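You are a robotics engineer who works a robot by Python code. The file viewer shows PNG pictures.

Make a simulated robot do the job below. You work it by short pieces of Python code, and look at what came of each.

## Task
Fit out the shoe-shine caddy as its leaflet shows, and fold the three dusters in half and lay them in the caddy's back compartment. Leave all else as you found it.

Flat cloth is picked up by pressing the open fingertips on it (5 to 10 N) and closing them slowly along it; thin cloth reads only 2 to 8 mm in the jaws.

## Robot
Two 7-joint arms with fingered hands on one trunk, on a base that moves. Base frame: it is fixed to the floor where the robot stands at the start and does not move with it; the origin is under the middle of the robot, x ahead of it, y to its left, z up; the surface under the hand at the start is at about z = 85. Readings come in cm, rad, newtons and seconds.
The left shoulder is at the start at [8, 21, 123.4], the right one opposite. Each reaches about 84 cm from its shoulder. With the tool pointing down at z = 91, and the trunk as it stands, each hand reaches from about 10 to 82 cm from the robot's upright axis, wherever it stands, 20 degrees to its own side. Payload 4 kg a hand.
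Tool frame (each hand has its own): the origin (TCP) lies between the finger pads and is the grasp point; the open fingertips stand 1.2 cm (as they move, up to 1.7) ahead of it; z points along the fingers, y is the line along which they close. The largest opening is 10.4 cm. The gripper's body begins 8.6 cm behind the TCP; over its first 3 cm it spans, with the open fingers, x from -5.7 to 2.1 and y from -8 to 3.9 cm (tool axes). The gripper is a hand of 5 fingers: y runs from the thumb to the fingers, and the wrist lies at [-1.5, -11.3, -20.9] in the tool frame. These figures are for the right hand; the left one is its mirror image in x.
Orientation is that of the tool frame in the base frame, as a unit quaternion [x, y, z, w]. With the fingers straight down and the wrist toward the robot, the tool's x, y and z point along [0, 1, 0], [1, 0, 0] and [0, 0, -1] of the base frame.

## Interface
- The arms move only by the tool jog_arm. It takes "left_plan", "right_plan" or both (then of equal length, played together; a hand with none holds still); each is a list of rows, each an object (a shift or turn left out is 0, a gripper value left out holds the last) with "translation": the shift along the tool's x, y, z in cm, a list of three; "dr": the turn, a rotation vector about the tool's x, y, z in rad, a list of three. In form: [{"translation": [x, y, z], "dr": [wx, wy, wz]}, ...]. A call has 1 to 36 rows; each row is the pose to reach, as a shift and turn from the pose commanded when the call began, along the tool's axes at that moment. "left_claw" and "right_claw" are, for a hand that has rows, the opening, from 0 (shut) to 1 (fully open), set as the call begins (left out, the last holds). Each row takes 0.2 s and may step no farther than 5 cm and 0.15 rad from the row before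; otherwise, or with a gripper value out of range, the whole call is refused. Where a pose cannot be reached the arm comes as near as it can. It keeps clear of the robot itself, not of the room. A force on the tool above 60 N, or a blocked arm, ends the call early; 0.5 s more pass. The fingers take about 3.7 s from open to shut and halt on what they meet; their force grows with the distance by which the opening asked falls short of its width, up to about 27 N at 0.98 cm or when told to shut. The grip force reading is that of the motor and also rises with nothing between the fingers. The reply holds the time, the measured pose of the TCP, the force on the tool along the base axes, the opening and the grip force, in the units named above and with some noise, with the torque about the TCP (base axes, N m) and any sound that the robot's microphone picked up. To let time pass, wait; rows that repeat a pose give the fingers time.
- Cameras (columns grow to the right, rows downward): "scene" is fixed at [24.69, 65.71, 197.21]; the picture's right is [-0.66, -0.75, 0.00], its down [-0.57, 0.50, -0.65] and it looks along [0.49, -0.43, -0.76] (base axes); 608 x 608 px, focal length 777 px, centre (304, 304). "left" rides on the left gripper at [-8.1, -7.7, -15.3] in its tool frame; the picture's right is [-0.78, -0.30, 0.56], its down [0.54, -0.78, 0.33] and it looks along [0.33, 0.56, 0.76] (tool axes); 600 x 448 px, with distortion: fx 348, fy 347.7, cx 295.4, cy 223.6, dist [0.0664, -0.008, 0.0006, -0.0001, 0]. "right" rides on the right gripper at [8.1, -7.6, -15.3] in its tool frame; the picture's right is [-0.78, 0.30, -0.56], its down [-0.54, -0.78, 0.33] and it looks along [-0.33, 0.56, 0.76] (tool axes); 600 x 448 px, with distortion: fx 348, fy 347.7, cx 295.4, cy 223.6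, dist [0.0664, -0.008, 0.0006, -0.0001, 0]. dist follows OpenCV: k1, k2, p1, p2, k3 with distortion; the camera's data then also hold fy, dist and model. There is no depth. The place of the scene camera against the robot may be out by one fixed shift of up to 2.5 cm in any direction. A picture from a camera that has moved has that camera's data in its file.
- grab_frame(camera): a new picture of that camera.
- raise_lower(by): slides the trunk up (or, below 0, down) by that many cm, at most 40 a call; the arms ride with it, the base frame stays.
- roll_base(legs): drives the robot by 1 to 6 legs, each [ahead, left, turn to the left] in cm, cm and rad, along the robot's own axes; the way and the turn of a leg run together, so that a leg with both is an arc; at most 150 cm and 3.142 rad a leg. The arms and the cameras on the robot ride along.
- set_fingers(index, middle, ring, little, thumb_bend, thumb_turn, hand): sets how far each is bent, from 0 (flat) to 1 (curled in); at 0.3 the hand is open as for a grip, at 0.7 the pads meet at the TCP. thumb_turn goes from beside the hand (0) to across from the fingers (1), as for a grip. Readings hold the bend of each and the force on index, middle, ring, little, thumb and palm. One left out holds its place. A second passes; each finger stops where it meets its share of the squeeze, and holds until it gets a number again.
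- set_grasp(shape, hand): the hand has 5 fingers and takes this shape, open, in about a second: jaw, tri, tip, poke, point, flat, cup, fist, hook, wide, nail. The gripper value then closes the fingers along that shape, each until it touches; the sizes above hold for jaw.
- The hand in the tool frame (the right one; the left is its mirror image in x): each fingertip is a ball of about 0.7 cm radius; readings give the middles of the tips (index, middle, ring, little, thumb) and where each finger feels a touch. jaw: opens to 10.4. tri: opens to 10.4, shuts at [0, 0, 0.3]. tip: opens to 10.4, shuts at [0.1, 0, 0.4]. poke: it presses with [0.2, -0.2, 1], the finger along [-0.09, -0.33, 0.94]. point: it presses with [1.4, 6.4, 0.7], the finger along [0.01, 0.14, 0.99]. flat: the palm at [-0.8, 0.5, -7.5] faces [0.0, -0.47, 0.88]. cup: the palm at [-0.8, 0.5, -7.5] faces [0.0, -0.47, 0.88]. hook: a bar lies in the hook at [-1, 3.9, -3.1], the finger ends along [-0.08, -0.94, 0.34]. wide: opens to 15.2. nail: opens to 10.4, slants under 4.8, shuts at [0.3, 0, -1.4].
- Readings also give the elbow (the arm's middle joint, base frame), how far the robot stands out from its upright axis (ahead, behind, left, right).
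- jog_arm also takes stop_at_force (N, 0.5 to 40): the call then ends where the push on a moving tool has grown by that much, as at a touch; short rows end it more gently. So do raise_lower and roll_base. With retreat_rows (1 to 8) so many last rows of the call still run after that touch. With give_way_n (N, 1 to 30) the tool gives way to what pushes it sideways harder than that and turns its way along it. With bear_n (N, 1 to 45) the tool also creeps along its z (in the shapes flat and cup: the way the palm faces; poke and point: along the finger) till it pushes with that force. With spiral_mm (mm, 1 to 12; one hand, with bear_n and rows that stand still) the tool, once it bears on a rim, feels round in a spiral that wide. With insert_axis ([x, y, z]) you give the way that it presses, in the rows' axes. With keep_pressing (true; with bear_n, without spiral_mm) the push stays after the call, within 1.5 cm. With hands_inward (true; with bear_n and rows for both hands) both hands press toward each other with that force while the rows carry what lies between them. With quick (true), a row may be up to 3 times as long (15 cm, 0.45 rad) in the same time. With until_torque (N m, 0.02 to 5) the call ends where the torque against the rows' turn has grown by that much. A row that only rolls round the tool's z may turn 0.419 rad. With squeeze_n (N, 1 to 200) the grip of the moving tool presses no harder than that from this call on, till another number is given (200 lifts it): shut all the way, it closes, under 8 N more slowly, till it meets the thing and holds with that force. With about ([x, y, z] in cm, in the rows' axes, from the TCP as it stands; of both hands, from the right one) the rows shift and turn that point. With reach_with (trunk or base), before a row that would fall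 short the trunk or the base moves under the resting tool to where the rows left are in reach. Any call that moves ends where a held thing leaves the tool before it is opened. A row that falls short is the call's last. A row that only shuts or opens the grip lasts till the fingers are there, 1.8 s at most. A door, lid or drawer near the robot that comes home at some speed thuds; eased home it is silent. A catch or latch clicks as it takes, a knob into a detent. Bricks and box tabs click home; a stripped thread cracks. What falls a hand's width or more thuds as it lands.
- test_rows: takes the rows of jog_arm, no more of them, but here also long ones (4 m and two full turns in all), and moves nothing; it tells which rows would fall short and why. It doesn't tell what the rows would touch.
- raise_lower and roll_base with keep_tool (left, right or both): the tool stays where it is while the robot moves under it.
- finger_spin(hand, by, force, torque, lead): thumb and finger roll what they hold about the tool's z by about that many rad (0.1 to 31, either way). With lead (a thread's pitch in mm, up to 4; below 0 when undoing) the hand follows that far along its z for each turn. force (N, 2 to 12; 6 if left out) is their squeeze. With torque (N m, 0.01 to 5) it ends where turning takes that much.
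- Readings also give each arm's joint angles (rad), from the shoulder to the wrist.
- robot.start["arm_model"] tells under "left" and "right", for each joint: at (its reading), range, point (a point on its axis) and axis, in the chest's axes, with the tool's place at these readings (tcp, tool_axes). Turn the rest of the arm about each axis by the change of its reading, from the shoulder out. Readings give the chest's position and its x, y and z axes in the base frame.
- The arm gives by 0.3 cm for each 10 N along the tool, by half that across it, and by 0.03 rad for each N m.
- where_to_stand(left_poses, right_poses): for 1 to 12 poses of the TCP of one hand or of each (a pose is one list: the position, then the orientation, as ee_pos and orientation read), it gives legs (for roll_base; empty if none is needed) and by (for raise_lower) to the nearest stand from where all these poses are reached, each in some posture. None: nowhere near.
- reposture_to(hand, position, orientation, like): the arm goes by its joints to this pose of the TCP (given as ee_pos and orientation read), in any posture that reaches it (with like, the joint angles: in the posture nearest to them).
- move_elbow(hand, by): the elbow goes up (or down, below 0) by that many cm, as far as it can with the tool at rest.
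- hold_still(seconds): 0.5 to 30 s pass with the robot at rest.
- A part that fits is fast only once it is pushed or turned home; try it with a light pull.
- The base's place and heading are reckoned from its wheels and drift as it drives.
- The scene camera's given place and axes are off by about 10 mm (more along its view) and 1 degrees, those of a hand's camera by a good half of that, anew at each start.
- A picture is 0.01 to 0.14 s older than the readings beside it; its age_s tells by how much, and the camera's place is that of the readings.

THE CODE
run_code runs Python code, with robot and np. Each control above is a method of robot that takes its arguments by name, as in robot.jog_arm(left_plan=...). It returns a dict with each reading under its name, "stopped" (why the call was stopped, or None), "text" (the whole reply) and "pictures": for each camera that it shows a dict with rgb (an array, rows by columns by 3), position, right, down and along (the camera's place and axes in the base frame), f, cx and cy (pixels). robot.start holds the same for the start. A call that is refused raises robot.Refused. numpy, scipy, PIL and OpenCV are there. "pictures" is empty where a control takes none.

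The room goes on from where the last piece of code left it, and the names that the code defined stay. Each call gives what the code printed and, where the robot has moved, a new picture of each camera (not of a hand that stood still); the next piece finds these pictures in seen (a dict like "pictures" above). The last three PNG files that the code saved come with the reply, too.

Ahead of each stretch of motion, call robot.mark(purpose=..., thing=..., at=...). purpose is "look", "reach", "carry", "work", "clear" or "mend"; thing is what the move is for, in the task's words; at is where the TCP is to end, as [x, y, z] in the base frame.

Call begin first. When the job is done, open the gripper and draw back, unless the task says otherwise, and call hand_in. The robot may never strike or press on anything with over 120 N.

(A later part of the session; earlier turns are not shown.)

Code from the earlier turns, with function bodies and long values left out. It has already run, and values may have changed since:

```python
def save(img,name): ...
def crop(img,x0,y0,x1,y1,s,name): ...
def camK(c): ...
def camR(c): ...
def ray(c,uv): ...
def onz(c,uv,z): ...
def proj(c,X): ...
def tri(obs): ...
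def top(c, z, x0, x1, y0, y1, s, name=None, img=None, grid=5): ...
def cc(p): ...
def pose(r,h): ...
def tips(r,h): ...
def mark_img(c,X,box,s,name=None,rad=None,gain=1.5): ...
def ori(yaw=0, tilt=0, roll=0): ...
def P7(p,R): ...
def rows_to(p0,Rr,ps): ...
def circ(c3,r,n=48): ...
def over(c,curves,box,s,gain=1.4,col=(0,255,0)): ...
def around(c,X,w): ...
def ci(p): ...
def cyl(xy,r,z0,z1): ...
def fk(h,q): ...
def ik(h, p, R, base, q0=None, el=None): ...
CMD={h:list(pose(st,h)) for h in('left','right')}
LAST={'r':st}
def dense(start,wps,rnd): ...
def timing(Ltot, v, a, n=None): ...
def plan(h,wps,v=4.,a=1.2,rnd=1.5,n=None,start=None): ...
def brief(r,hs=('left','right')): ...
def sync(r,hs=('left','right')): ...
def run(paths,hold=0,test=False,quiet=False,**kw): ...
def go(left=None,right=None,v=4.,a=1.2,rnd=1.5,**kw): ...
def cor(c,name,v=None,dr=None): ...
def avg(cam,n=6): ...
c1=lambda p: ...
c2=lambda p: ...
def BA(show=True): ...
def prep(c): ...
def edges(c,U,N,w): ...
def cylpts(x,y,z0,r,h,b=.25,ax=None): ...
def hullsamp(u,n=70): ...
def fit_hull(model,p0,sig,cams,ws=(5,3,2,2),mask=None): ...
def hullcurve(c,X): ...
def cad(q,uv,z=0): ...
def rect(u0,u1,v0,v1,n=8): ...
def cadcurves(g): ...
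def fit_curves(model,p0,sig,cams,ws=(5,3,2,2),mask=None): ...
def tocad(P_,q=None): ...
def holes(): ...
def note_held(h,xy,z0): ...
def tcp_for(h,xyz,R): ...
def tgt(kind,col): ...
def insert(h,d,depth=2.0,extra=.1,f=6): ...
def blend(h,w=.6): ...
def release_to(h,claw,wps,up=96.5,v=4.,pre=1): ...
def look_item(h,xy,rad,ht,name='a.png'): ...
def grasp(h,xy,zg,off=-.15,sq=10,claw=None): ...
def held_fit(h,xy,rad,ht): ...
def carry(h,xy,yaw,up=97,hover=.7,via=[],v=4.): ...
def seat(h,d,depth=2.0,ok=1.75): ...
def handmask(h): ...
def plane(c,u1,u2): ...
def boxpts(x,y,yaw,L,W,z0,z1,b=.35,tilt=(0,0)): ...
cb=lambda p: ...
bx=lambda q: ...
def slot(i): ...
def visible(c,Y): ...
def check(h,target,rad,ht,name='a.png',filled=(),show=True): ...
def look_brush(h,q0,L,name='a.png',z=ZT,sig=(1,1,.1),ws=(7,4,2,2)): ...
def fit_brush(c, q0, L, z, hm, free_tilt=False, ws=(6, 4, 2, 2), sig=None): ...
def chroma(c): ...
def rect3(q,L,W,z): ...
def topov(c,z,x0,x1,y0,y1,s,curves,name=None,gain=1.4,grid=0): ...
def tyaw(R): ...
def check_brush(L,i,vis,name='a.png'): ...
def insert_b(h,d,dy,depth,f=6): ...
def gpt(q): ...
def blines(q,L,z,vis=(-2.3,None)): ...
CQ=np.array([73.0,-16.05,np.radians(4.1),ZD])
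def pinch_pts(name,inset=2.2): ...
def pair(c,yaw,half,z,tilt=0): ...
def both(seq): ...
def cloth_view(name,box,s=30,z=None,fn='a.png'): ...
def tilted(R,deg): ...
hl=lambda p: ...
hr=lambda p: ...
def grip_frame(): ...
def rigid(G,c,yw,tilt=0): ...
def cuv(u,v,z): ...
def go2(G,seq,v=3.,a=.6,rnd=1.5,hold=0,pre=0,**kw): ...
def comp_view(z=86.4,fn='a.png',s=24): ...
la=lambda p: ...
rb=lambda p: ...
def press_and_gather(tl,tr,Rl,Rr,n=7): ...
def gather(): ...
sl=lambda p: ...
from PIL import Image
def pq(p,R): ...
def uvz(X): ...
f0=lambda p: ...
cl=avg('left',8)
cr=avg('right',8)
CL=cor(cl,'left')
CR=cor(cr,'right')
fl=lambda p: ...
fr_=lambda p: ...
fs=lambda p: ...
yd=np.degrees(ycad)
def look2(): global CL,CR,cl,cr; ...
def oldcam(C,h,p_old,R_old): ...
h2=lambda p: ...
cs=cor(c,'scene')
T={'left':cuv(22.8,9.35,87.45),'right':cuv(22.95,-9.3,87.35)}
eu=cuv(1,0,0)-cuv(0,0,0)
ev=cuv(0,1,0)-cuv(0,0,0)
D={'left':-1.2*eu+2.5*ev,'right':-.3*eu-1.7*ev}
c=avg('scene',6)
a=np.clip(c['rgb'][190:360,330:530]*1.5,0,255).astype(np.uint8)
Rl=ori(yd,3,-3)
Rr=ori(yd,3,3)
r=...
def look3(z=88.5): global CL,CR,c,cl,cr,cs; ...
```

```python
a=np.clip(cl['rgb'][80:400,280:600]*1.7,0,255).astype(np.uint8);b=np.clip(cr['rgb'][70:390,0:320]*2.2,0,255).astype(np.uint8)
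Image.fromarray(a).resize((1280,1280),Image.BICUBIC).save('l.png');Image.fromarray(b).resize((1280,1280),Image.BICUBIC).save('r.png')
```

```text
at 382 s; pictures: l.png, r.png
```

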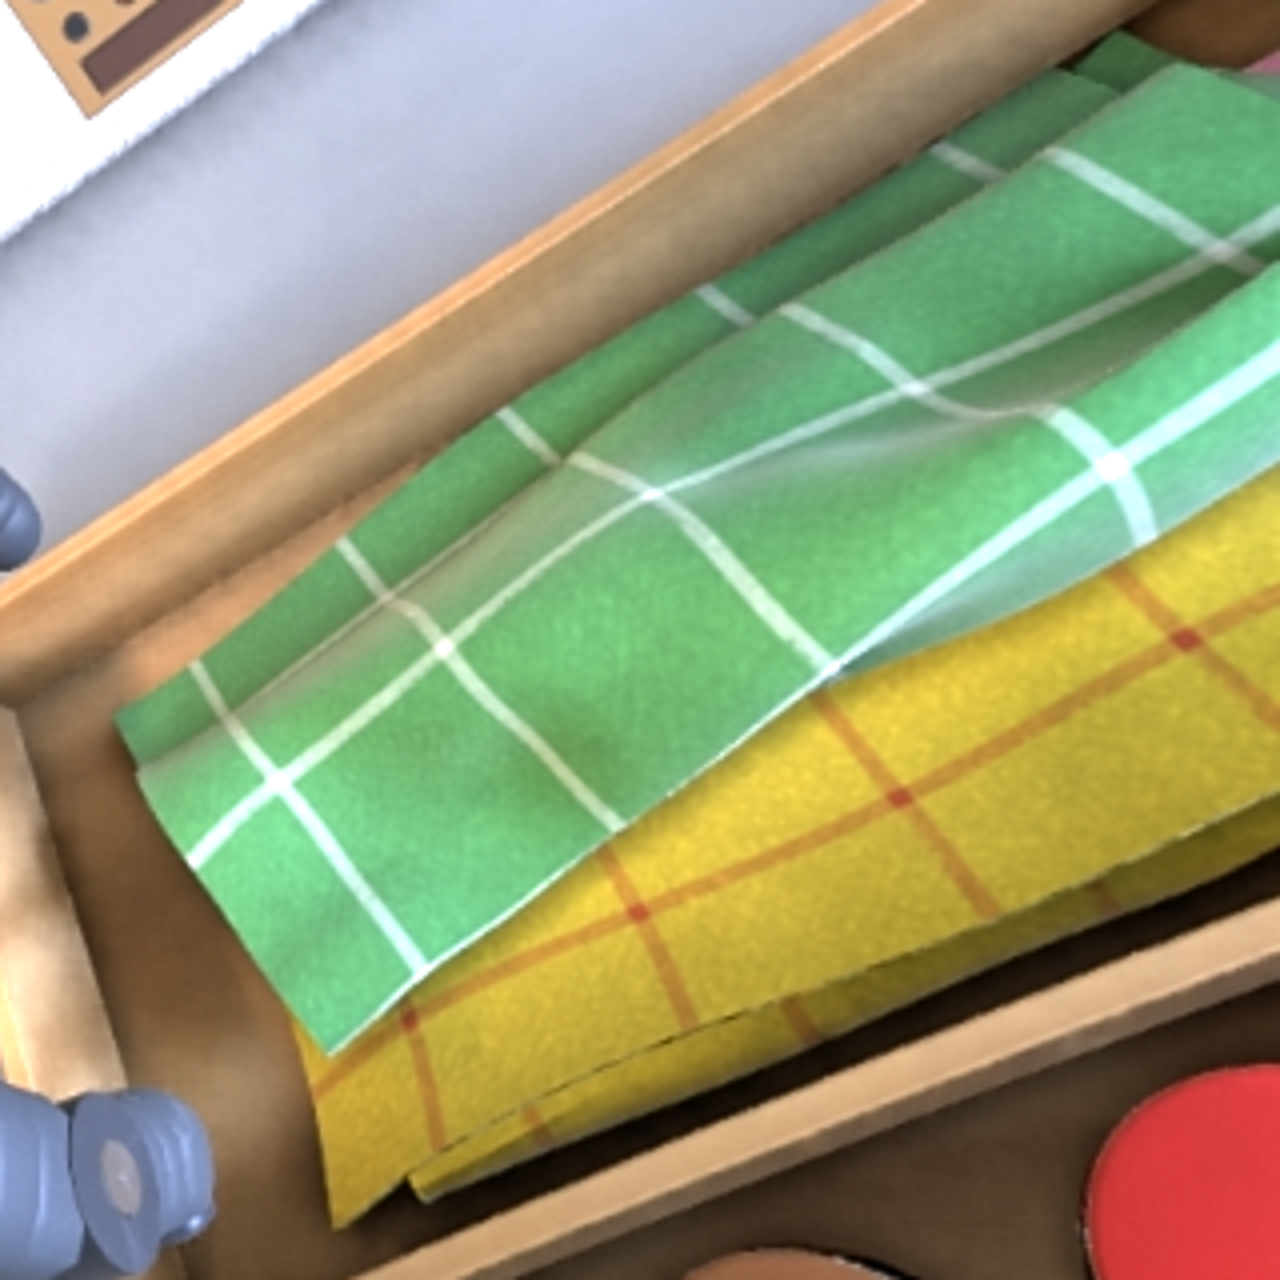

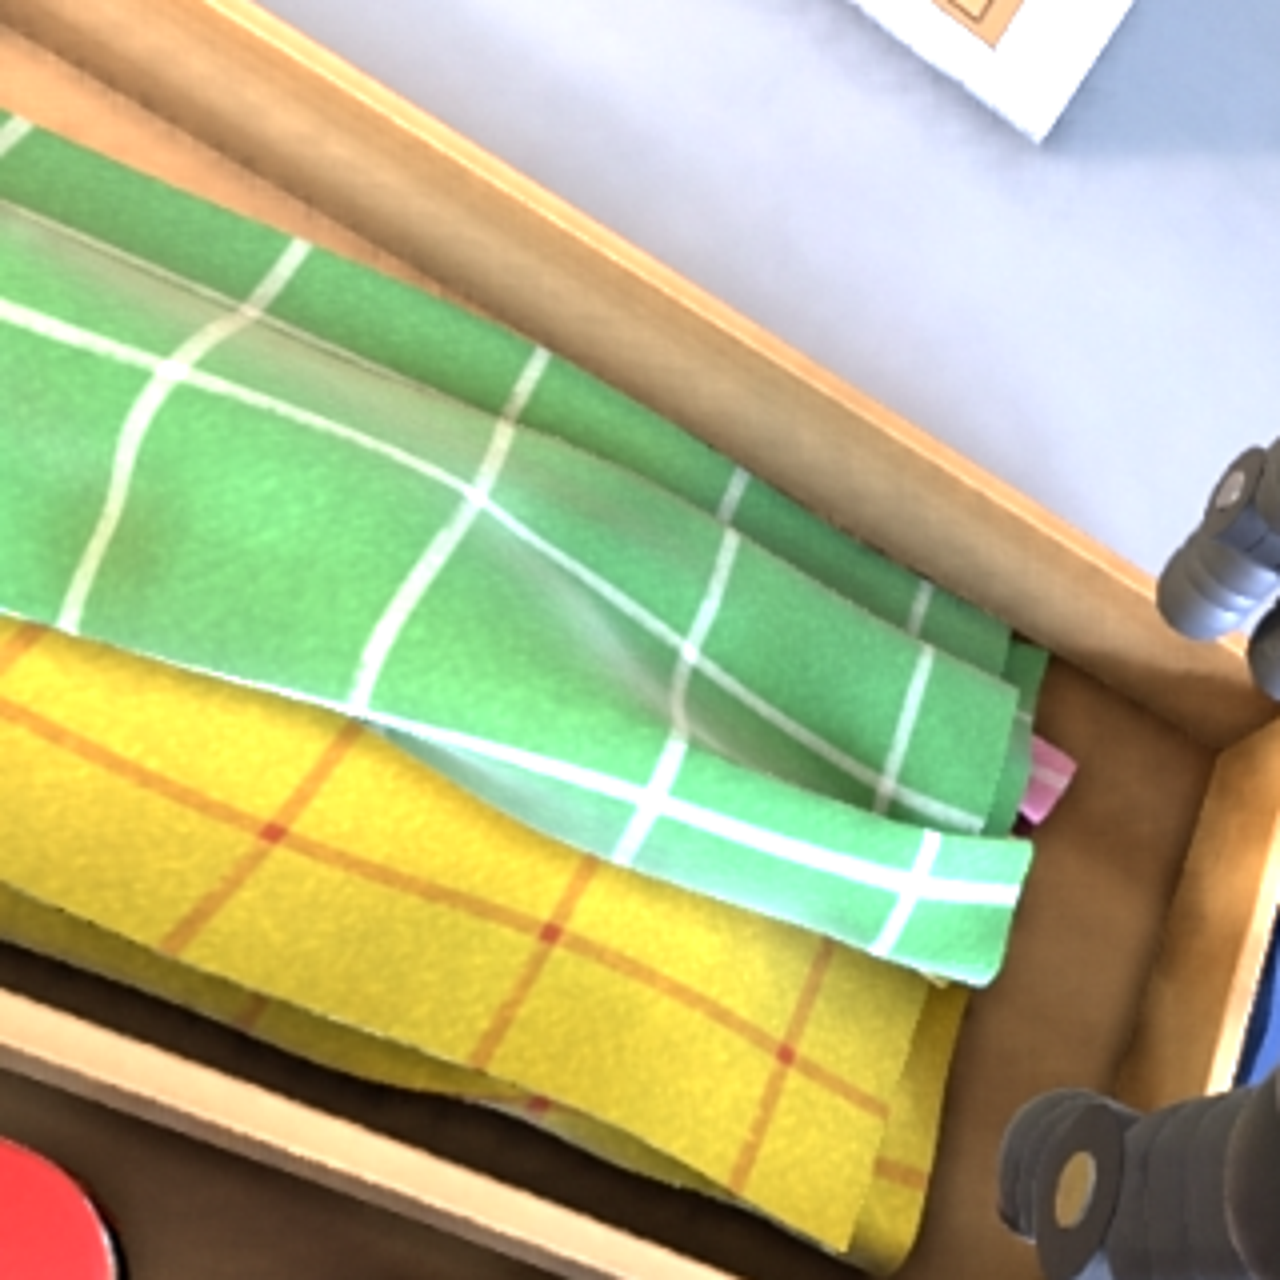

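```python
for n,a,b in[('Y1 L3',(899,797),(272,832)),('Y1 L4',(1185,638),(549,933)),('Y e L3',(990,914),(170,949)),('e L2',(341,540),(304,241)),('e L3',(503,410),(543,349)),('e L4',(703,287),(742,471)),('e L5',(935,146),(926,582)),('top R',(1060,68),(1011,625)),('bot R',(1120,31),(1049,652)),('crest L4',(787,307),(732,530)),('crest L5',(1050,151),(927,648)),('2 L2',(444,648),(174,371)),('2 L3',(652,494),(480,497)),('2 L4',(916,388),(690,654)),('2 L5',(1220,252),(886,793)),('mid L2',(619,830),(68,628)),('mid L3',(832,671),(358,712)),('mid L4',(1112,467),(653,804)),('back L4',(1048,408),(679,735)),('front L4',(1146,543),(622,862))]:
    X,e=tri([(CL,fl(a)),(CR,fr_(b))]);print(n,uvz(X),e)
for z in(89,90,91,92):
    print(z,'R',[uvz(x).tolist() for x in onz(CR,np.array([fr_(p) for p in[(932,835),(916,885),(882,953),(1015,893)]]),z)])
for z in(87.5,88.5,89.5):
    print(z,'L',[uvz(x).tolist() for x in onz(CL,np.array([fl(p) for p in[(423,972),(331,1053),(279,783),(115,715)]]),z)])
```

```text
Y1 L3 [ 7.95  0.16 87.92] [0.11, 0.11]
Y1 L4 [ 8.08 -4.38 88.75] [0.12, 0.12]
Y e L3 [ 5.69  0.19 88.32] [0.09, 0.09]
e L2 [18.61  6.42 87.47] [0.16, 0.16]
e L3 [19.09  1.85 87.81] [0.17, 0.17]
e L4 [18.87 -2.78 88.07] [0.19, 0.19]
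e L5 [18.66 -7.42 88.35] [0.19, 0.19]
top R [18.47 -9.54 88.78] [0.12, 0.12]
bot R [ 18.56 -10.68  88.58] [0.16, 0.16]
crest L4 [16.33 -3.29 89.75] [0.14, 0.14]
crest L5 [15.96 -7.77 90.26] [0.17, 0.17]
2 L2 [13.25  5.25 90.39] [0.13, 0.13]
2 L3 [13.98  0.59 90.27] [0.14, 0.14]
2 L4 [13.42 -3.86 89.91] [0.15, 0.15]
2 L5 [13.02 -8.43 89.59] [0.2, 0.2]
mid L2 [ 9.49  4.36 88.06] [0.09, 0.09]
mid L3 [ 9.59 -0.01 90.04] [0.1, 0.1]
mid L4 [ 9.94 -4.62 91.33] [0.13, 0.13]
back L4 [10.89 -4.37 92.11] [0.13, 0.13]
front L4 [ 9.49 -4.78 89.31] [0.09, 0.09]
89 R [[12.75, -9.79, 89.0], [11.65, -9.91, 89.0], [10.12, -9.84, 89.0], [12.49, -11.91, 89.0]]
90 R [[12.29, -9.55, 90.0], [11.22, -9.66, 90.0], [9.76, -9.6, 90.0], [12.04, -11.59, 90.0]]
91 R [[11.82, -9.31, 91.0], [10.8, -9.41, 91.0], [9.39, -9.35, 91.0], [11.58, -11.26, 91.0]]
92 R [[11.36, -9.06, 92.0], [10.38, -9.16, 92.0], [9.03, -9.1, 92.0], [11.13, -10.93, 92.0]]
87.5 L [[9.02, 9.01, 87.5], [8.41, 11.4, 87.5], [14.08, 10.17, 87.5], [17.84, 13.31, 87.5]]
88.5 L [[8.69, 8.78, 88.5], [8.1, 11.08, 88.5], [13.57, 9.89, 88.5], [17.2, 12.92, 88.5]]
89.5 L [[8.37, 8.54, 89.5], [7.8, 10.76, 89.5], [13.06, 9.62, 89.5], [16.55, 12.53, 89.5]]
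at 382 s; pictures: none, as the robot has not moved
```

```python
sync(LAST['r'])
robot.mark(purpose='mend',thing='green duster',at=cuv(10.9,-8.2,89.4).tolist())
Rr=ori(yd+4,10,3)
Lw=[([76,12,104],ori(8,3,-2)),([68,40,103],ori(15,3,0))]
Rw=[(cuv(10.9,-8.2,96),Rr),(cuv(10.9,-8.2,93),Rr)]
go(left=Lw,right=Rw,v=3.6,a=.6,rnd=4,test=True)
r=go(left=Lw,right=Rw,v=3.6,a=.6,rnd=4,left_claw=1,right_claw=.36);blend('right')
print([uvz(t).tolist() for t in tips(r,'right')])
cr=avg('right',6);CR=cor(cr,'right');c=avg('scene',8);cs=cor(c,'scene')
a=np.clip(c['rgb'][190:360,330:530]*1.5,0,255).astype(np.uint8);Image.fromarray(a).resize((1200,1020),Image.BICUBIC).save('s.png')
b=np.clip(cr['rgb'][128:448,40:360]*2.2,0,255).astype(np.uint8);Image.fromarray(b).resize((1280,1280),Image.BICUBIC).save('r.png')
```

```text
20 rows: left hand would fall short: row 15, 16, 17, 18, 19, 20 (row 15: the arm would meet the robot's body; short by 3.3 cm and 0.017 rad; the last pose is in reach with the trunk moved by 10.0 cm; with reach_with the robot looks for a place from which the rows are in reach)
left fingertips at the last pose, as now bent (base frame): [[72.4, 40.2, 103.0], [71.9, 42.0, 103.0], [66.2, 42.0, 108.6], [65.8, 43.1, 109.3], [63.5, 38.7, 102.7]]
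right fingertips at the last pose, as now bent (base frame): [[88.1, -22.0, 93.3], [88.4, -23.8, 93.2], [83.3, -26.4, 98.1], [83.2, -27.6, 98.7], [80.6, -24.0, 92.0]
t 385.8 stopped None base [38.16, 15.51, -0.002] chest z 128.38 | 
  left [ 70.68  30.11 103.46] dcmd [ 2.68 -9.89  0.46] [-0.55 -0.25 -2.1 ] F [0.6, -1.4, -0.9] w 10.19 g 0.0 ff [0.1, 0.0, 0.0, 0.1, 0.1, 0.0] elb [44.4, 38.1, 98.4] q [-0.58 -0.01  0.    2.52 -0.52 -1.93  0.49]
  right [ 84.32 -23.62  93.91] dcmd [-0.14 -0.17  0.91] [-0.05  0.44 -0.29] F [0.3, -1.6, 0.1] w 3.81 g 0.1 ff [0.0, 0.0, 0.0, 0.1, 0.0, 0.0] elb [50.49, -9.8, 99.0] q [ 0.79  0.28 -0.04  1.7   0.65 -1.45 -0.78]
  >> ["left hand out of reach, approached as far as the arm can: row 15 (row 15: the arm would meet the robot's body; short by 3.3 cm and 0.017 rad)", "left joints allow a turn about the tool's z of: [0.0, -0.175]", "right joints allow a turn about the tool's z of: [4.189, -2.793]"]
[[13.29, -7.24, 93.98], [13.42, -9.05, 93.91], [9.28, -11.31, 99.04], [9.09, -12.41, 99.68], [8.21, -8.41, 93.16]]
at 386 s; pictures: scene, right, left, s.png, r.png
```

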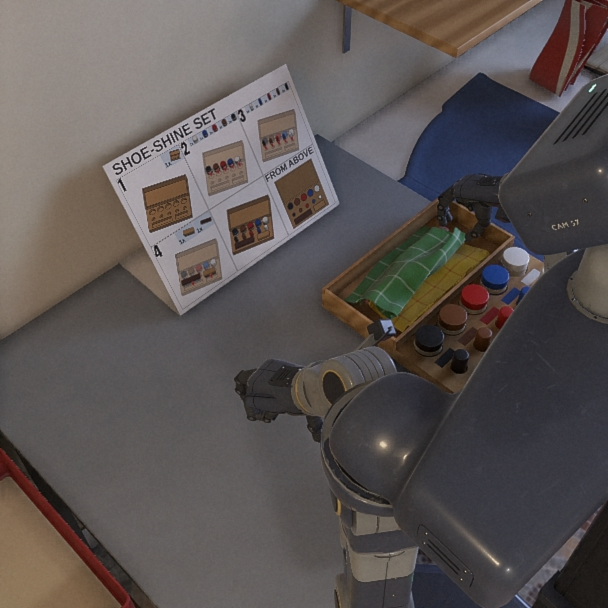

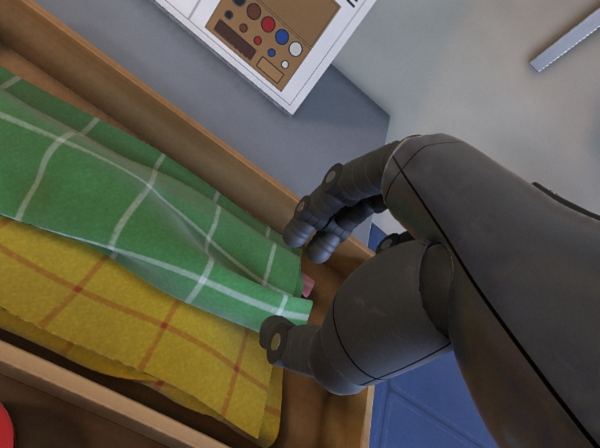

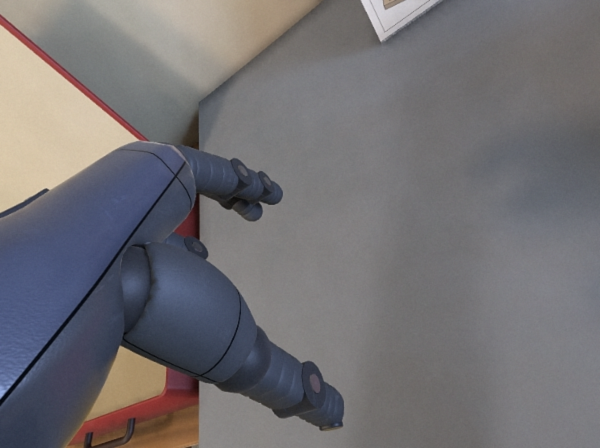

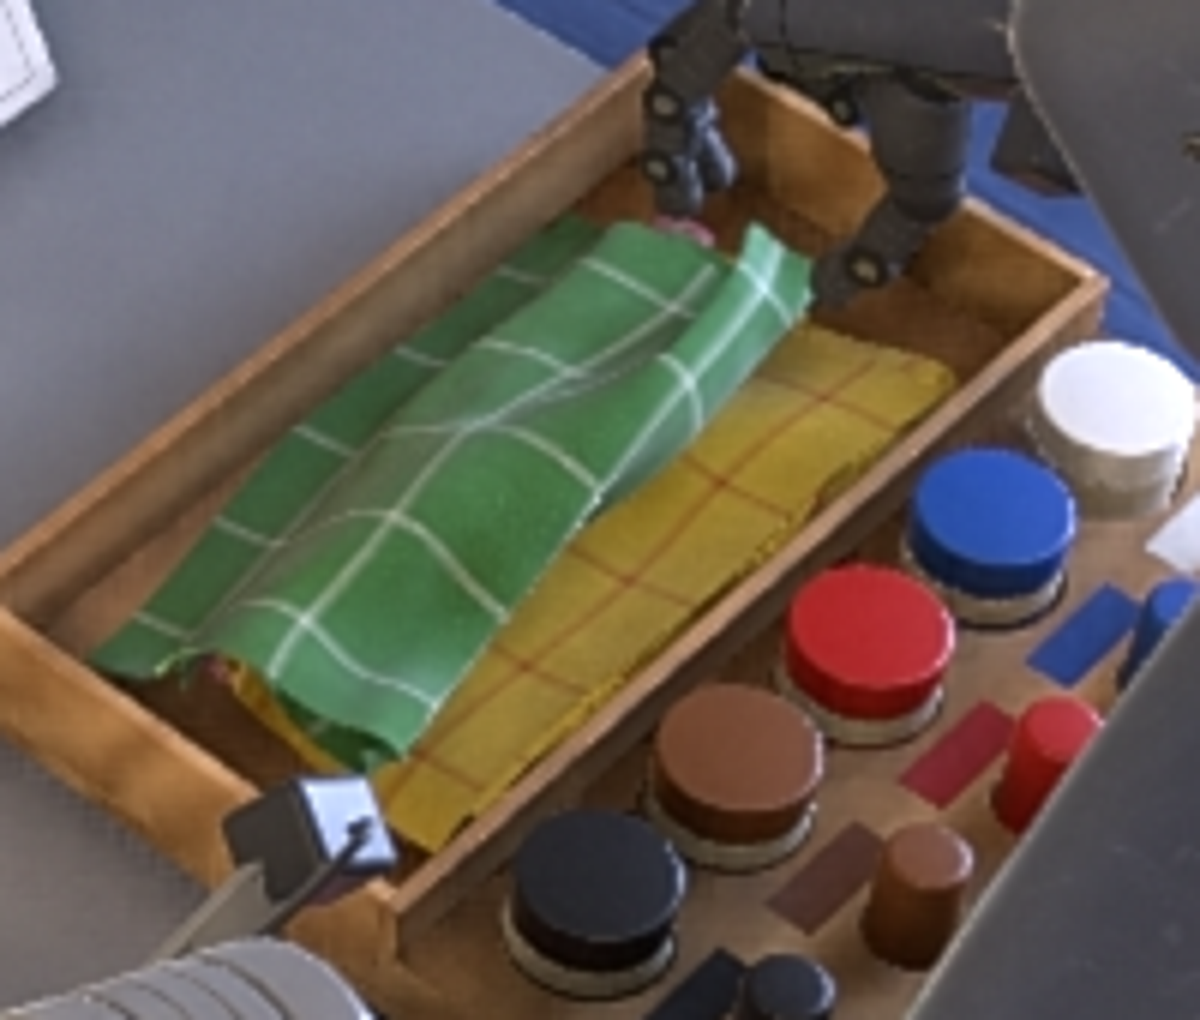

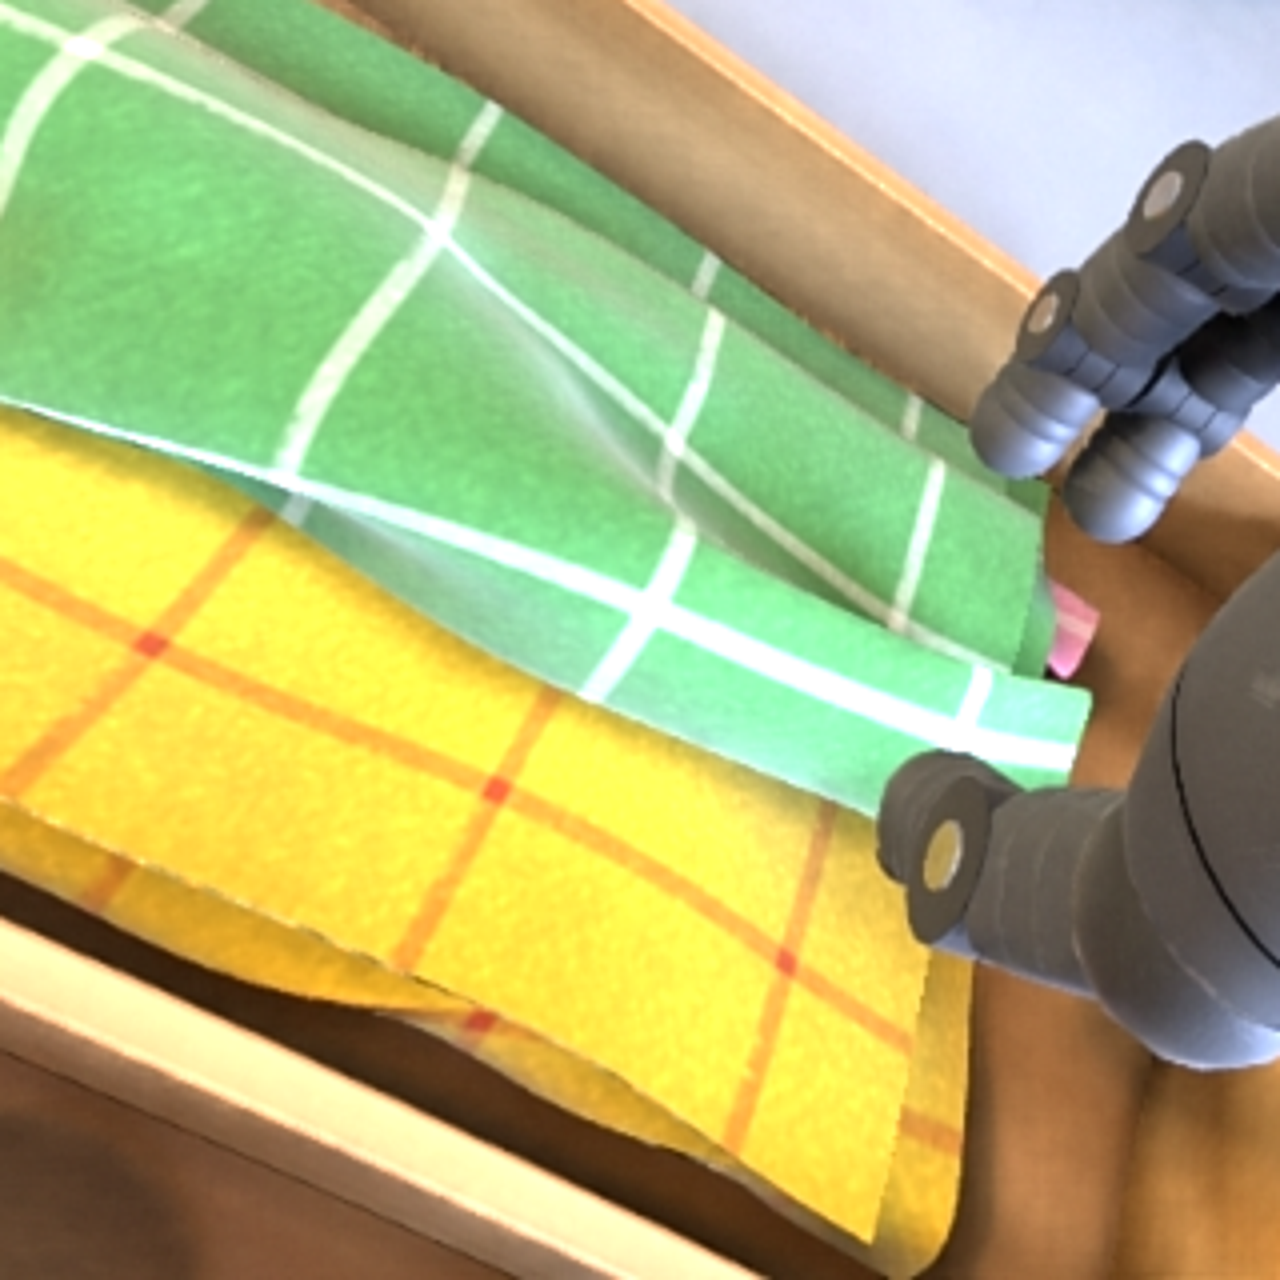

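```python
sync(LAST['r'])
f1=lambda p:np.array([40+(p[0]+.5)/4-.5,128+(p[1]+.5)/4-.5])
for n,a,b in[('Y1 L4',(719,484),(497,790)),('Y1 L5',(825,397),(787,962)),('mid L5',(762,282),(968,738)),('mid L4',(690,387),(650,613)),('mid L3',(597,493),(286,478)),('mid R',(780,245),(1075,755)),('back R',(752,225),(1088,692)),('2 L5',(678,308),(897,625)),('2 L4',(570,372),(675,441)),('2 L3',(472,427),(440,235)),('crest L5',(583,261),(937,462)),('e L5',(498,269),(915,397)),('e L4',(398,350),(712,255)),('e L3',(297,428),(496,104))]:
    X,e=tri([(cs,f0(a)),(CR,f1(b))]);print(n,uvz(X),e)
```

```text
Y1 L4 [ 8.57 -4.49 86.89] [0.11, 0.11]
Y1 L5 [ 8.15 -9.26 87.53] [0.09, 0.09]
mid L5 [11.53 -9.92 89.75] [0.13, 0.13]
mid L4 [10.42 -4.72 89.81] [0.04, 0.04]
mid L3 [10.03  0.12 88.95] [0.15, 0.15]
mid R [ 12.27 -11.81  89.63] [0.05, 0.05]
back R [ 13.27 -11.6   89.93] [0.09, 0.09]
2 L5 [13.69 -8.74 87.98] [0.09, 0.09]
2 L4 [14.26 -3.91 88.23] [0.11, 0.11]
2 L3 [14.53  0.74 89.09] [0.11, 0.11]
crest L5 [17.19 -8.25 88.03] [0.11, 0.11]
e L5 [20.15 -7.88 85.9 ] [0.11, 0.11]
e L4 [20.15 -2.77 85.93] [0.08, 0.08]
e L3 [20.23  2.13 85.94] [0.09, 0.09]
at 386 s; pictures: none, as the robot has not moved
```

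```python
Rr=ori(yd+6,6,3)
robot.mark(purpose='mend',thing='green duster',at=cuv(11.5,-8.5,89).tolist())
r=go(right=[(cuv(11.45,-8.5,91.5),Rr),(cuv(11.45,-8.5,89.0),Rr)],v=.9,a=.3,rnd=.8);blend('right')
print([uvz(t).tolist() for t in tips(r,'right')[[0,1,4]]])
r=run({'right':[tuple(CMD['right'])]*7},right_claw=0,squeeze_n=12)
print([uvz(t).tolist() for t in tips(r,'right')[[0,1,4]]])
def look4():
    global cr,CR,c,cs
    cr=avg('right',6);CR=cor(cr,'right');c=avg('scene',8);cs=cor(c,'scene')
    a=np.clip(c['rgb'][190:360,330:530]*1.5,0,255).astype(np.uint8);Image.fromarray(a).resize((1200,1020),Image.BICUBIC).save('s.png')
    b=np.clip(cr['rgb'][128:448,40:360]*2.0,0,255).astype(np.uint8);Image.fromarray(b).resize((1280,1280),Image.BICUBIC).save('r.png')
look4()
```

```text
t 388.0 stopped None base [38.16, 15.51, -0.002] chest z 128.38 | 
  right [ 84.99 -23.73  89.08] dcmd [-0.04 -0.02  0.08] [ 0.06 -0.13  0.14] F [1.2, -0.8, 1.6] w 3.81 g 0.1 ff [0.0, 0.0, 0.0, 0.0, 0.1, 0.0] elb [50.6, -9.8, 99.0] q [ 0.78  0.28 -0.06  1.55  0.63 -1.38 -0.87]
  >> ["right joints allow a turn about the tool's z of: [4.014, -2.618]"]
[[13.9, -7.29, 89.0], [14.1, -9.09, 88.92], [8.83, -8.68, 88.49]]
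t 391.8 stopped None base [38.16, 15.51, -0.002] chest z 128.38 | 
  right [ 84.99 -23.72  89.09] dcmd [-0.02  0.    0.04] [ 0.02 -0.05  0.06] F [1.2, -0.7, 1.6] w 0.0 g 12.0 ff [0.0, 0.0, 0.0, 0.1, 0.0, 0.1] elb [50.6, -9.8, 99.0] q [ 0.78  0.28 -0.06  1.55  0.63 -1.38 -0.86]
  >> ["right joints allow a turn about the tool's z of: [4.014, -2.618]"]
[[11.57, -7.45, 88.78], [11.76, -9.22, 88.5], [10.64, -8.52, 88.65]]
at 392 s; pictures: scene, right, s.png, r.png
```

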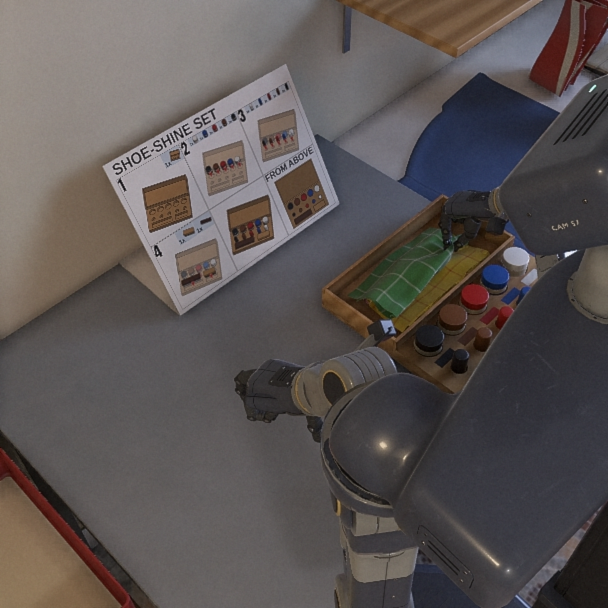

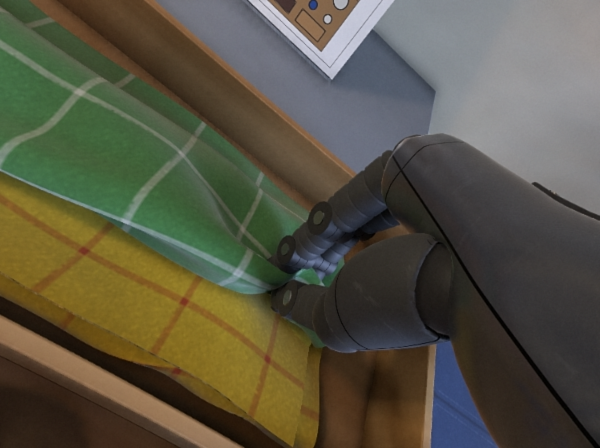

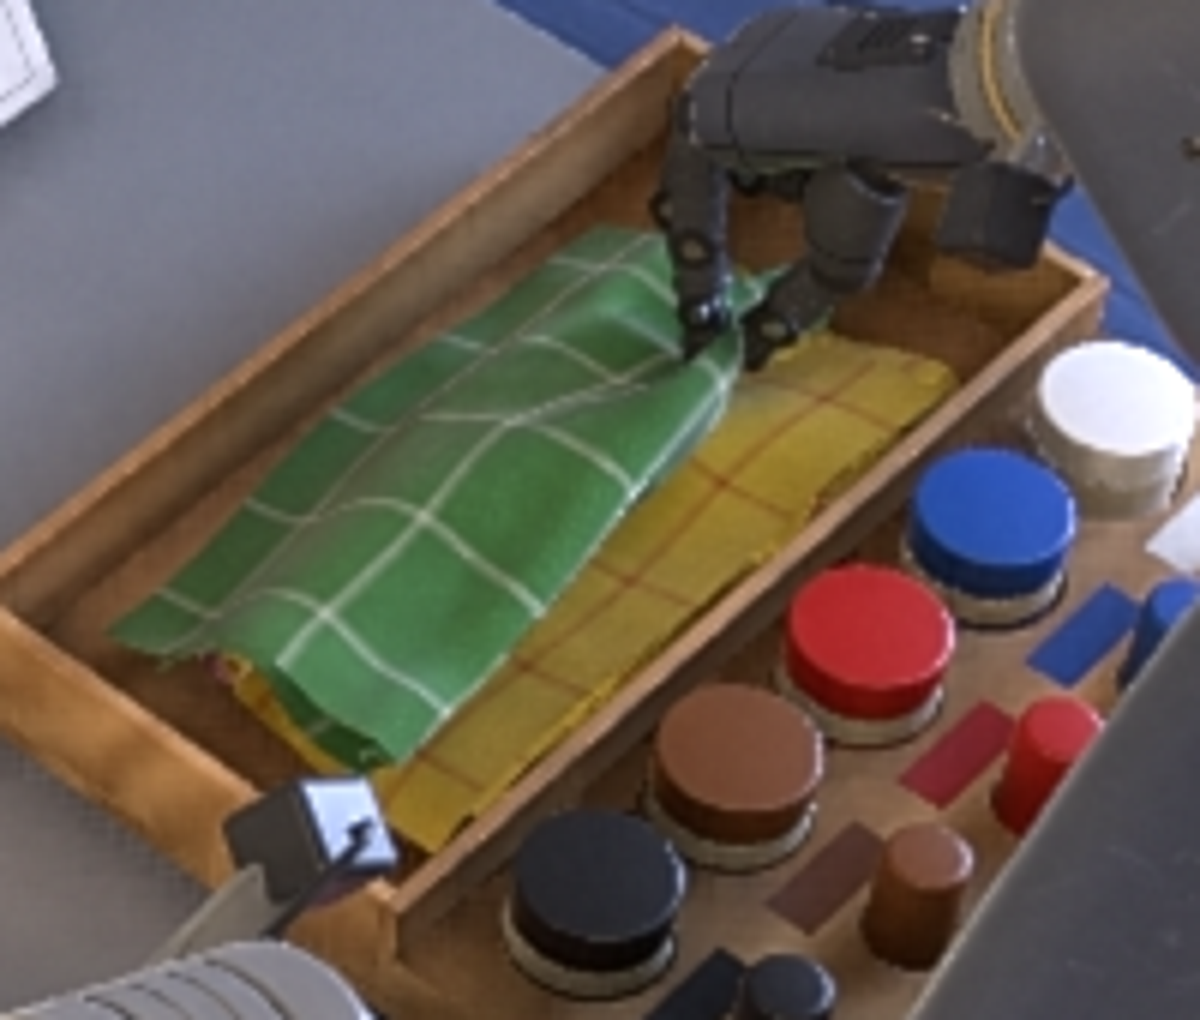

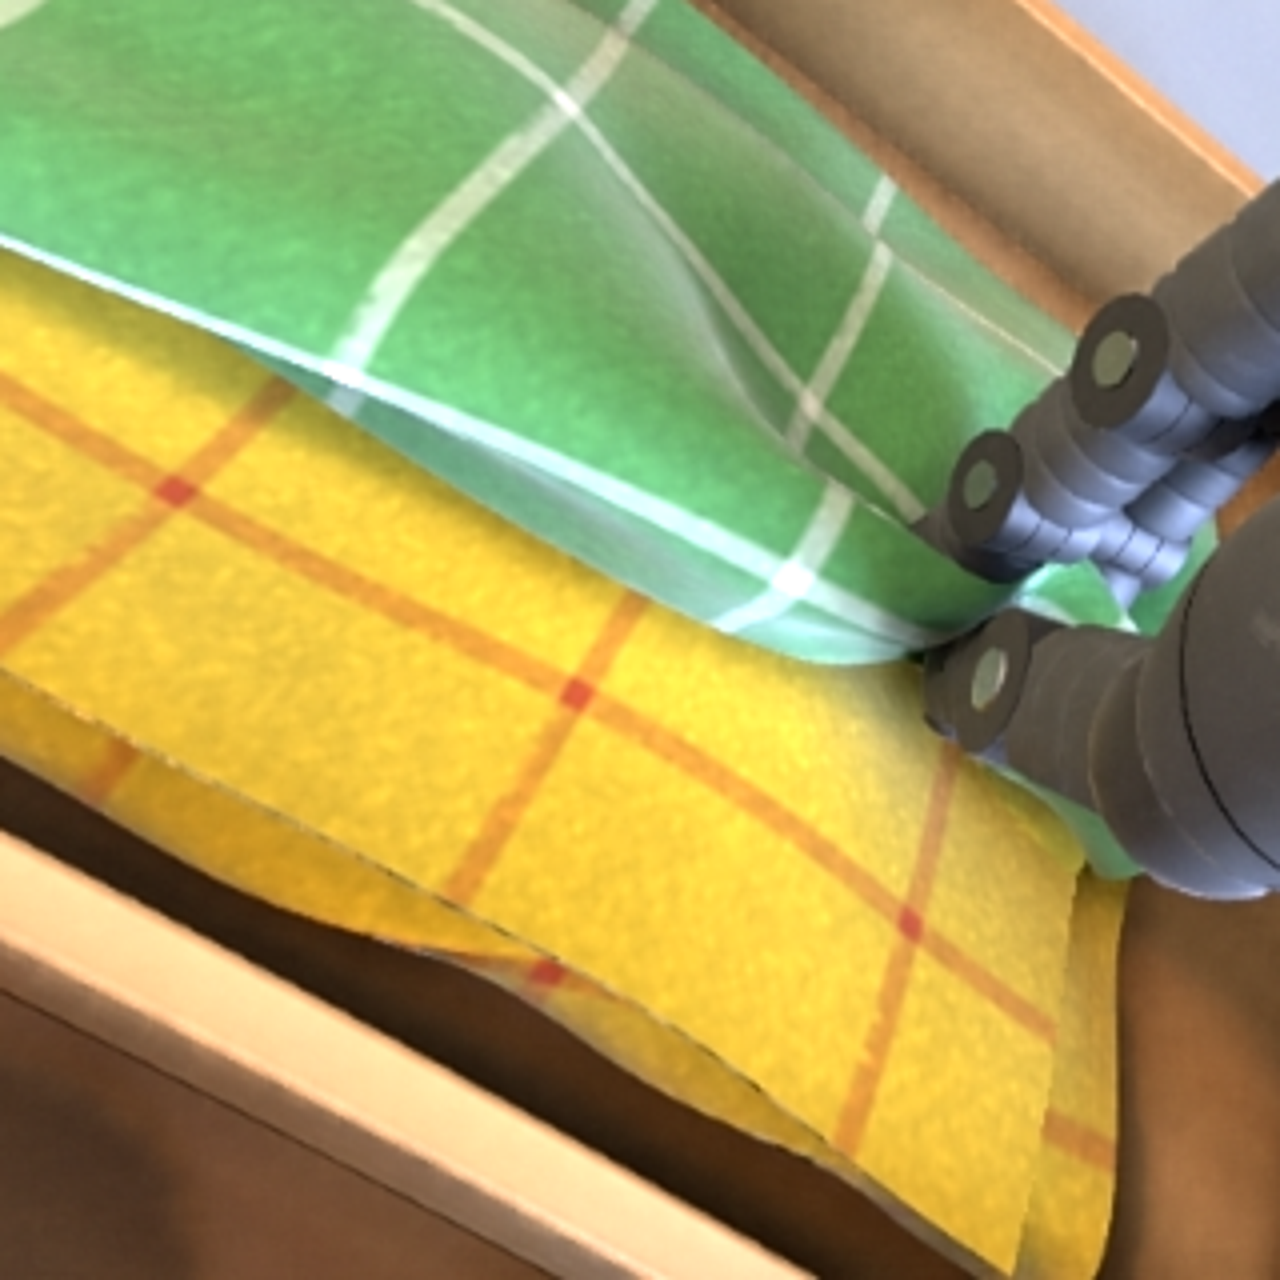

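```python
robot.mark(purpose='mend',thing='green duster',at=cuv(8.6,-8.9,89.1).tolist())
Rr=ori(yd+1,12,3)
r=go(right=[(cuv(10.2,-8.7,89.5),ori(yd+4,9,3)),(cuv(8.6,-8.9,89.2),Rr)],v=.5,a=.2,rnd=.8);blend('right')
print([uvz(t).tolist() for t in tips(r,'right')[[0,1,4]]])
look4()
```

```text
t 394.6 stopped None base [38.16, 15.51, -0.002] chest z 128.38 | 
  right [ 82.2  -24.29  89.28] dcmd [-0.01  0.02  0.08] [-0.21  0.4   0.04] F [-2.0, -0.8, -0.7] w 0.0 g 11.9 ff [0.0, 0.0, 0.0, 0.0, 0.1, 0.0] elb [47.7, -6.9, 98.4] q [ 0.83  0.14  0.    1.67  0.7  -1.31 -0.92]
  >> ["right joints allow a turn about the tool's z of: [2.443, -2.967]"]
[[8.87, -7.84, 89.0], [8.93, -9.62, 88.72], [7.86, -8.82, 88.77]]
at 395 s; pictures: scene, right, s.png, r.png
```

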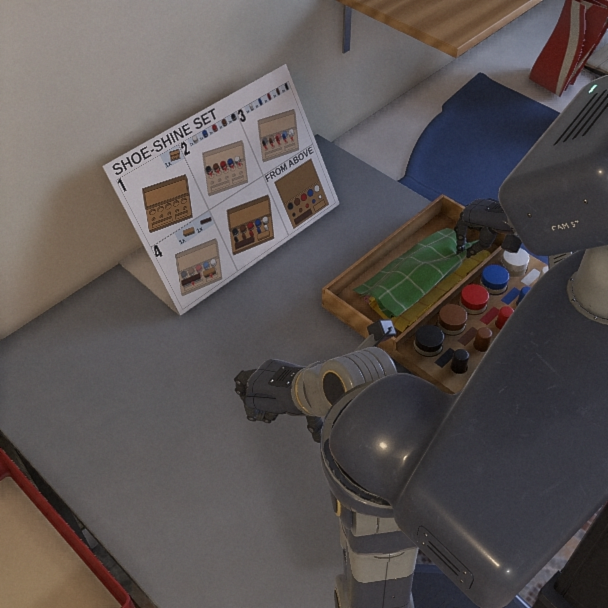

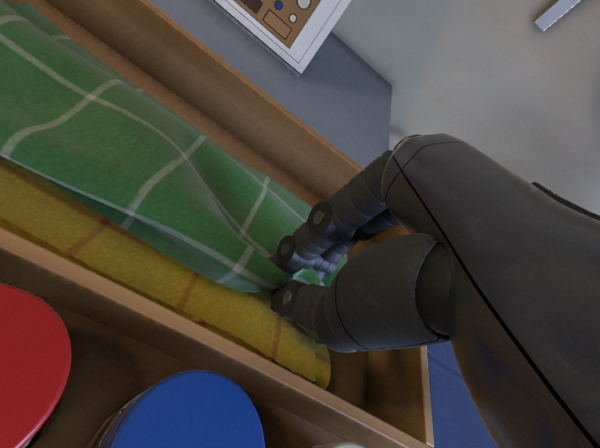

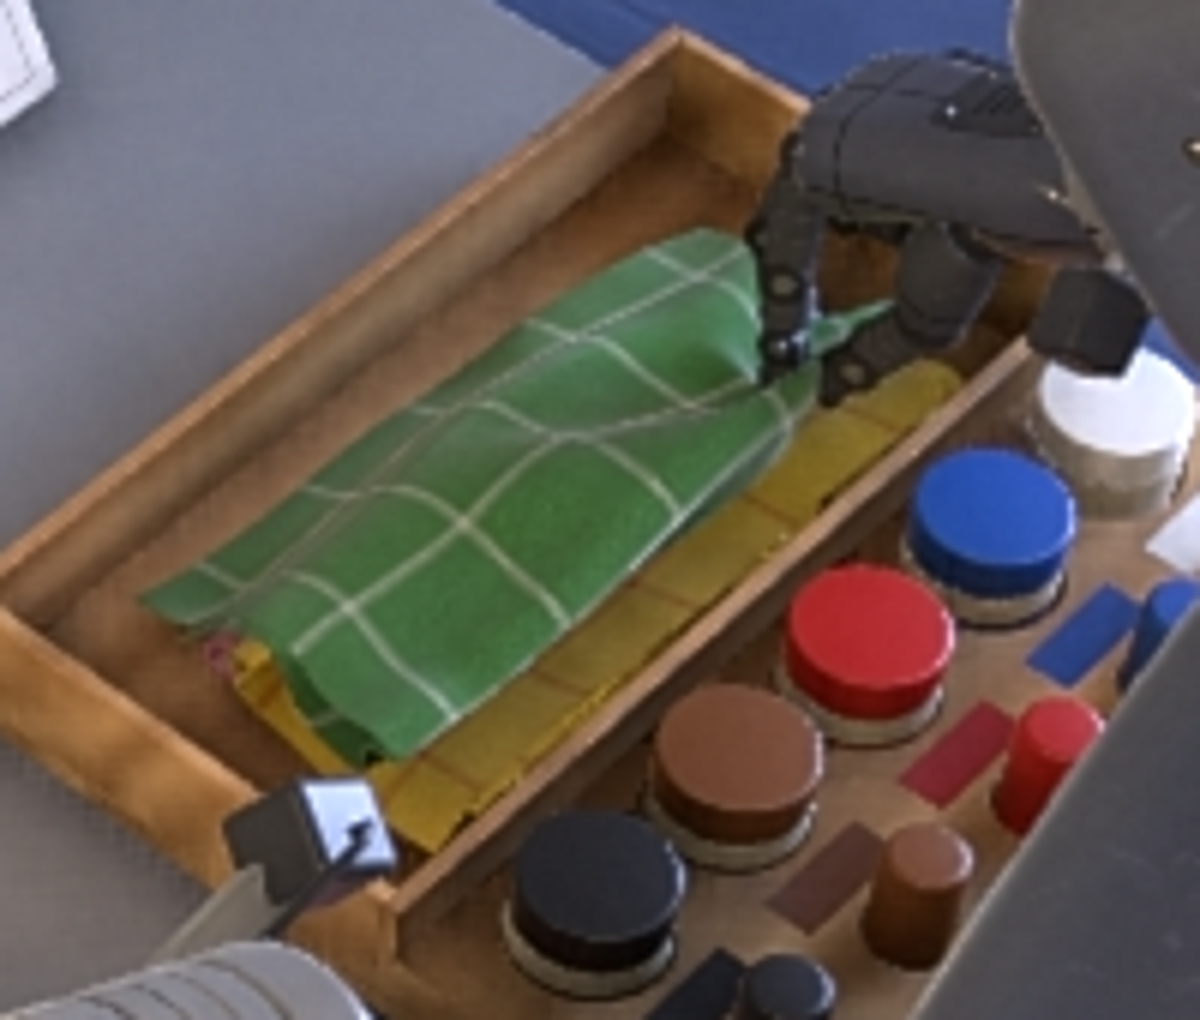

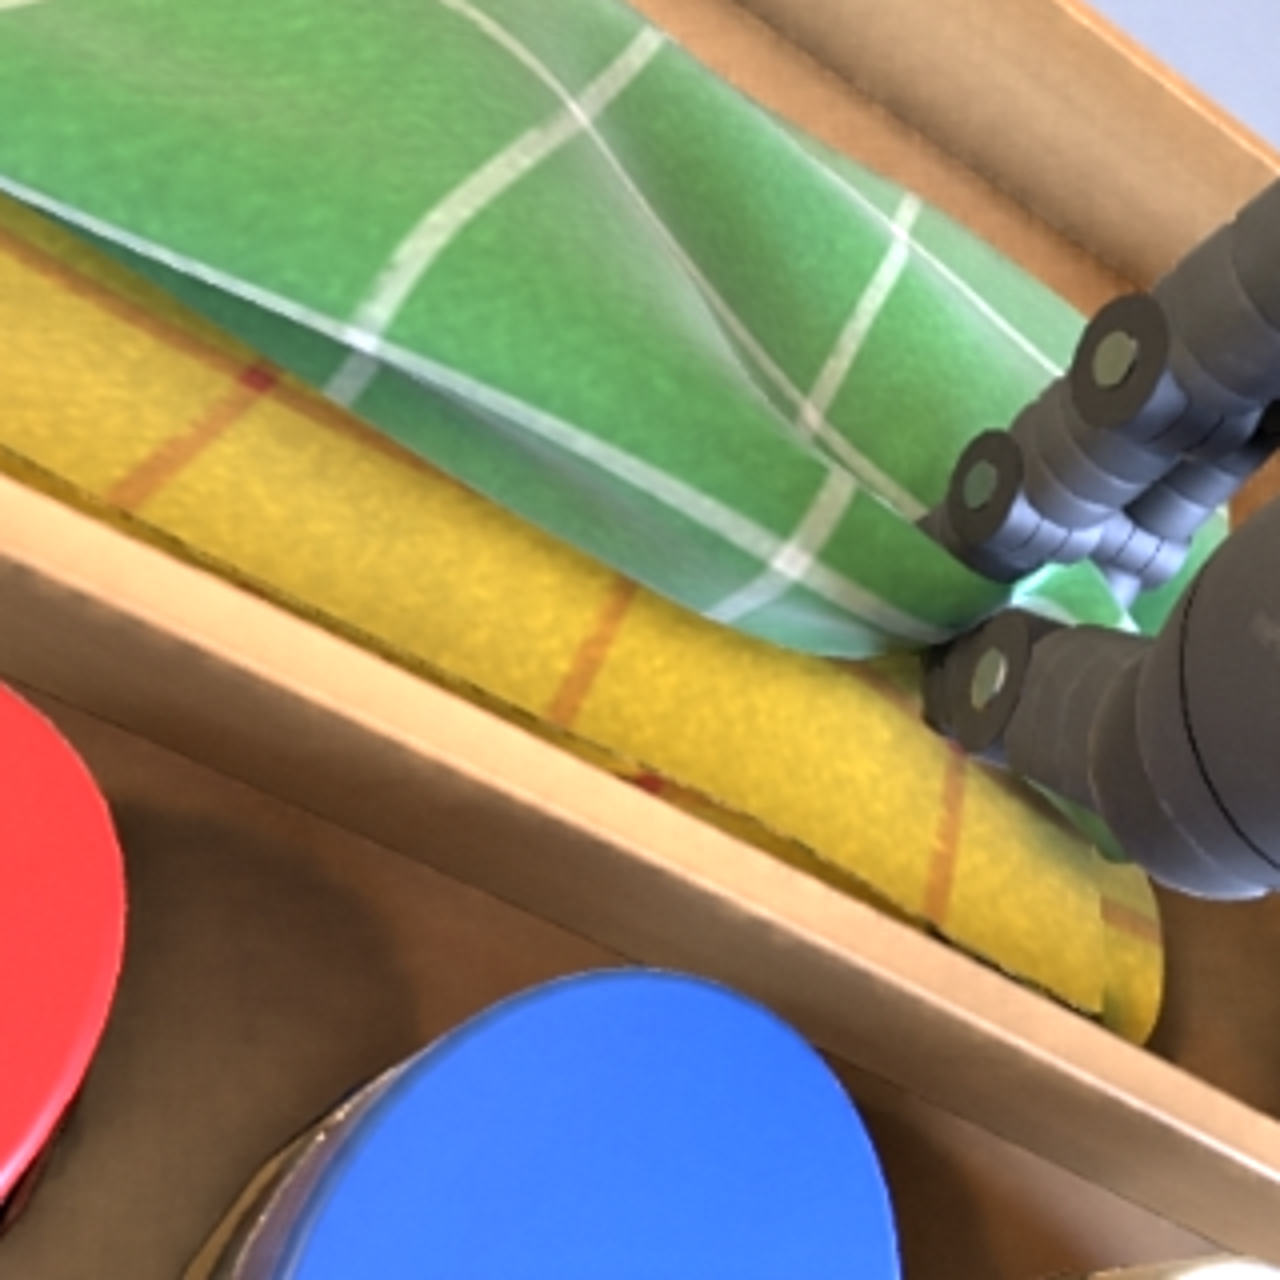

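```python
robot.mark(purpose='clear',thing='green duster',at=cuv(7,-10.5,102).tolist())
P_={'right':[tuple(CMD['right'])]*2+plan('right',[(cuv(9.0,-8.9,92),ori(yd+1,10,3)),(cuv(7.5,-10.5,101),ori(yd,4,3))],v=1.5,a=.25,rnd=1.5)}
r=run(P_,right_claw=.25);blend('right')
look4()
save(topov(CR,88.5,72,98,-36,4,24,[cad(CQ,[[3.95,16.8],[20.3,16.8],[20.3,-16.8],[3.95,-16.8],[3.95,16.8]])],gain=1.5,grid=5),'a.png')
```

```text
t 398.9 stopped None base [38.16, 15.51, -0.002] chest z 128.38 | 
  right [ 81.26 -26.   101.02] dcmd [ 0.03 -0.01  0.02] [ 0.03 -0.24  0.01] F [-0.3, -0.3, -1.4] w 2.6 g 0.0 ff [0.1, 0.1, 0.0, 0.1, 0.0, 0.1] elb [53.6, -13.41, 100.4] q [ 0.83  0.44 -0.01  1.82  0.59 -1.75 -0.62]
  >> ["right joints allow a turn about the tool's z of: [4.189, -2.967]"]
at 399 s; pictures: scene, right, s.png, r.png, a.png
```

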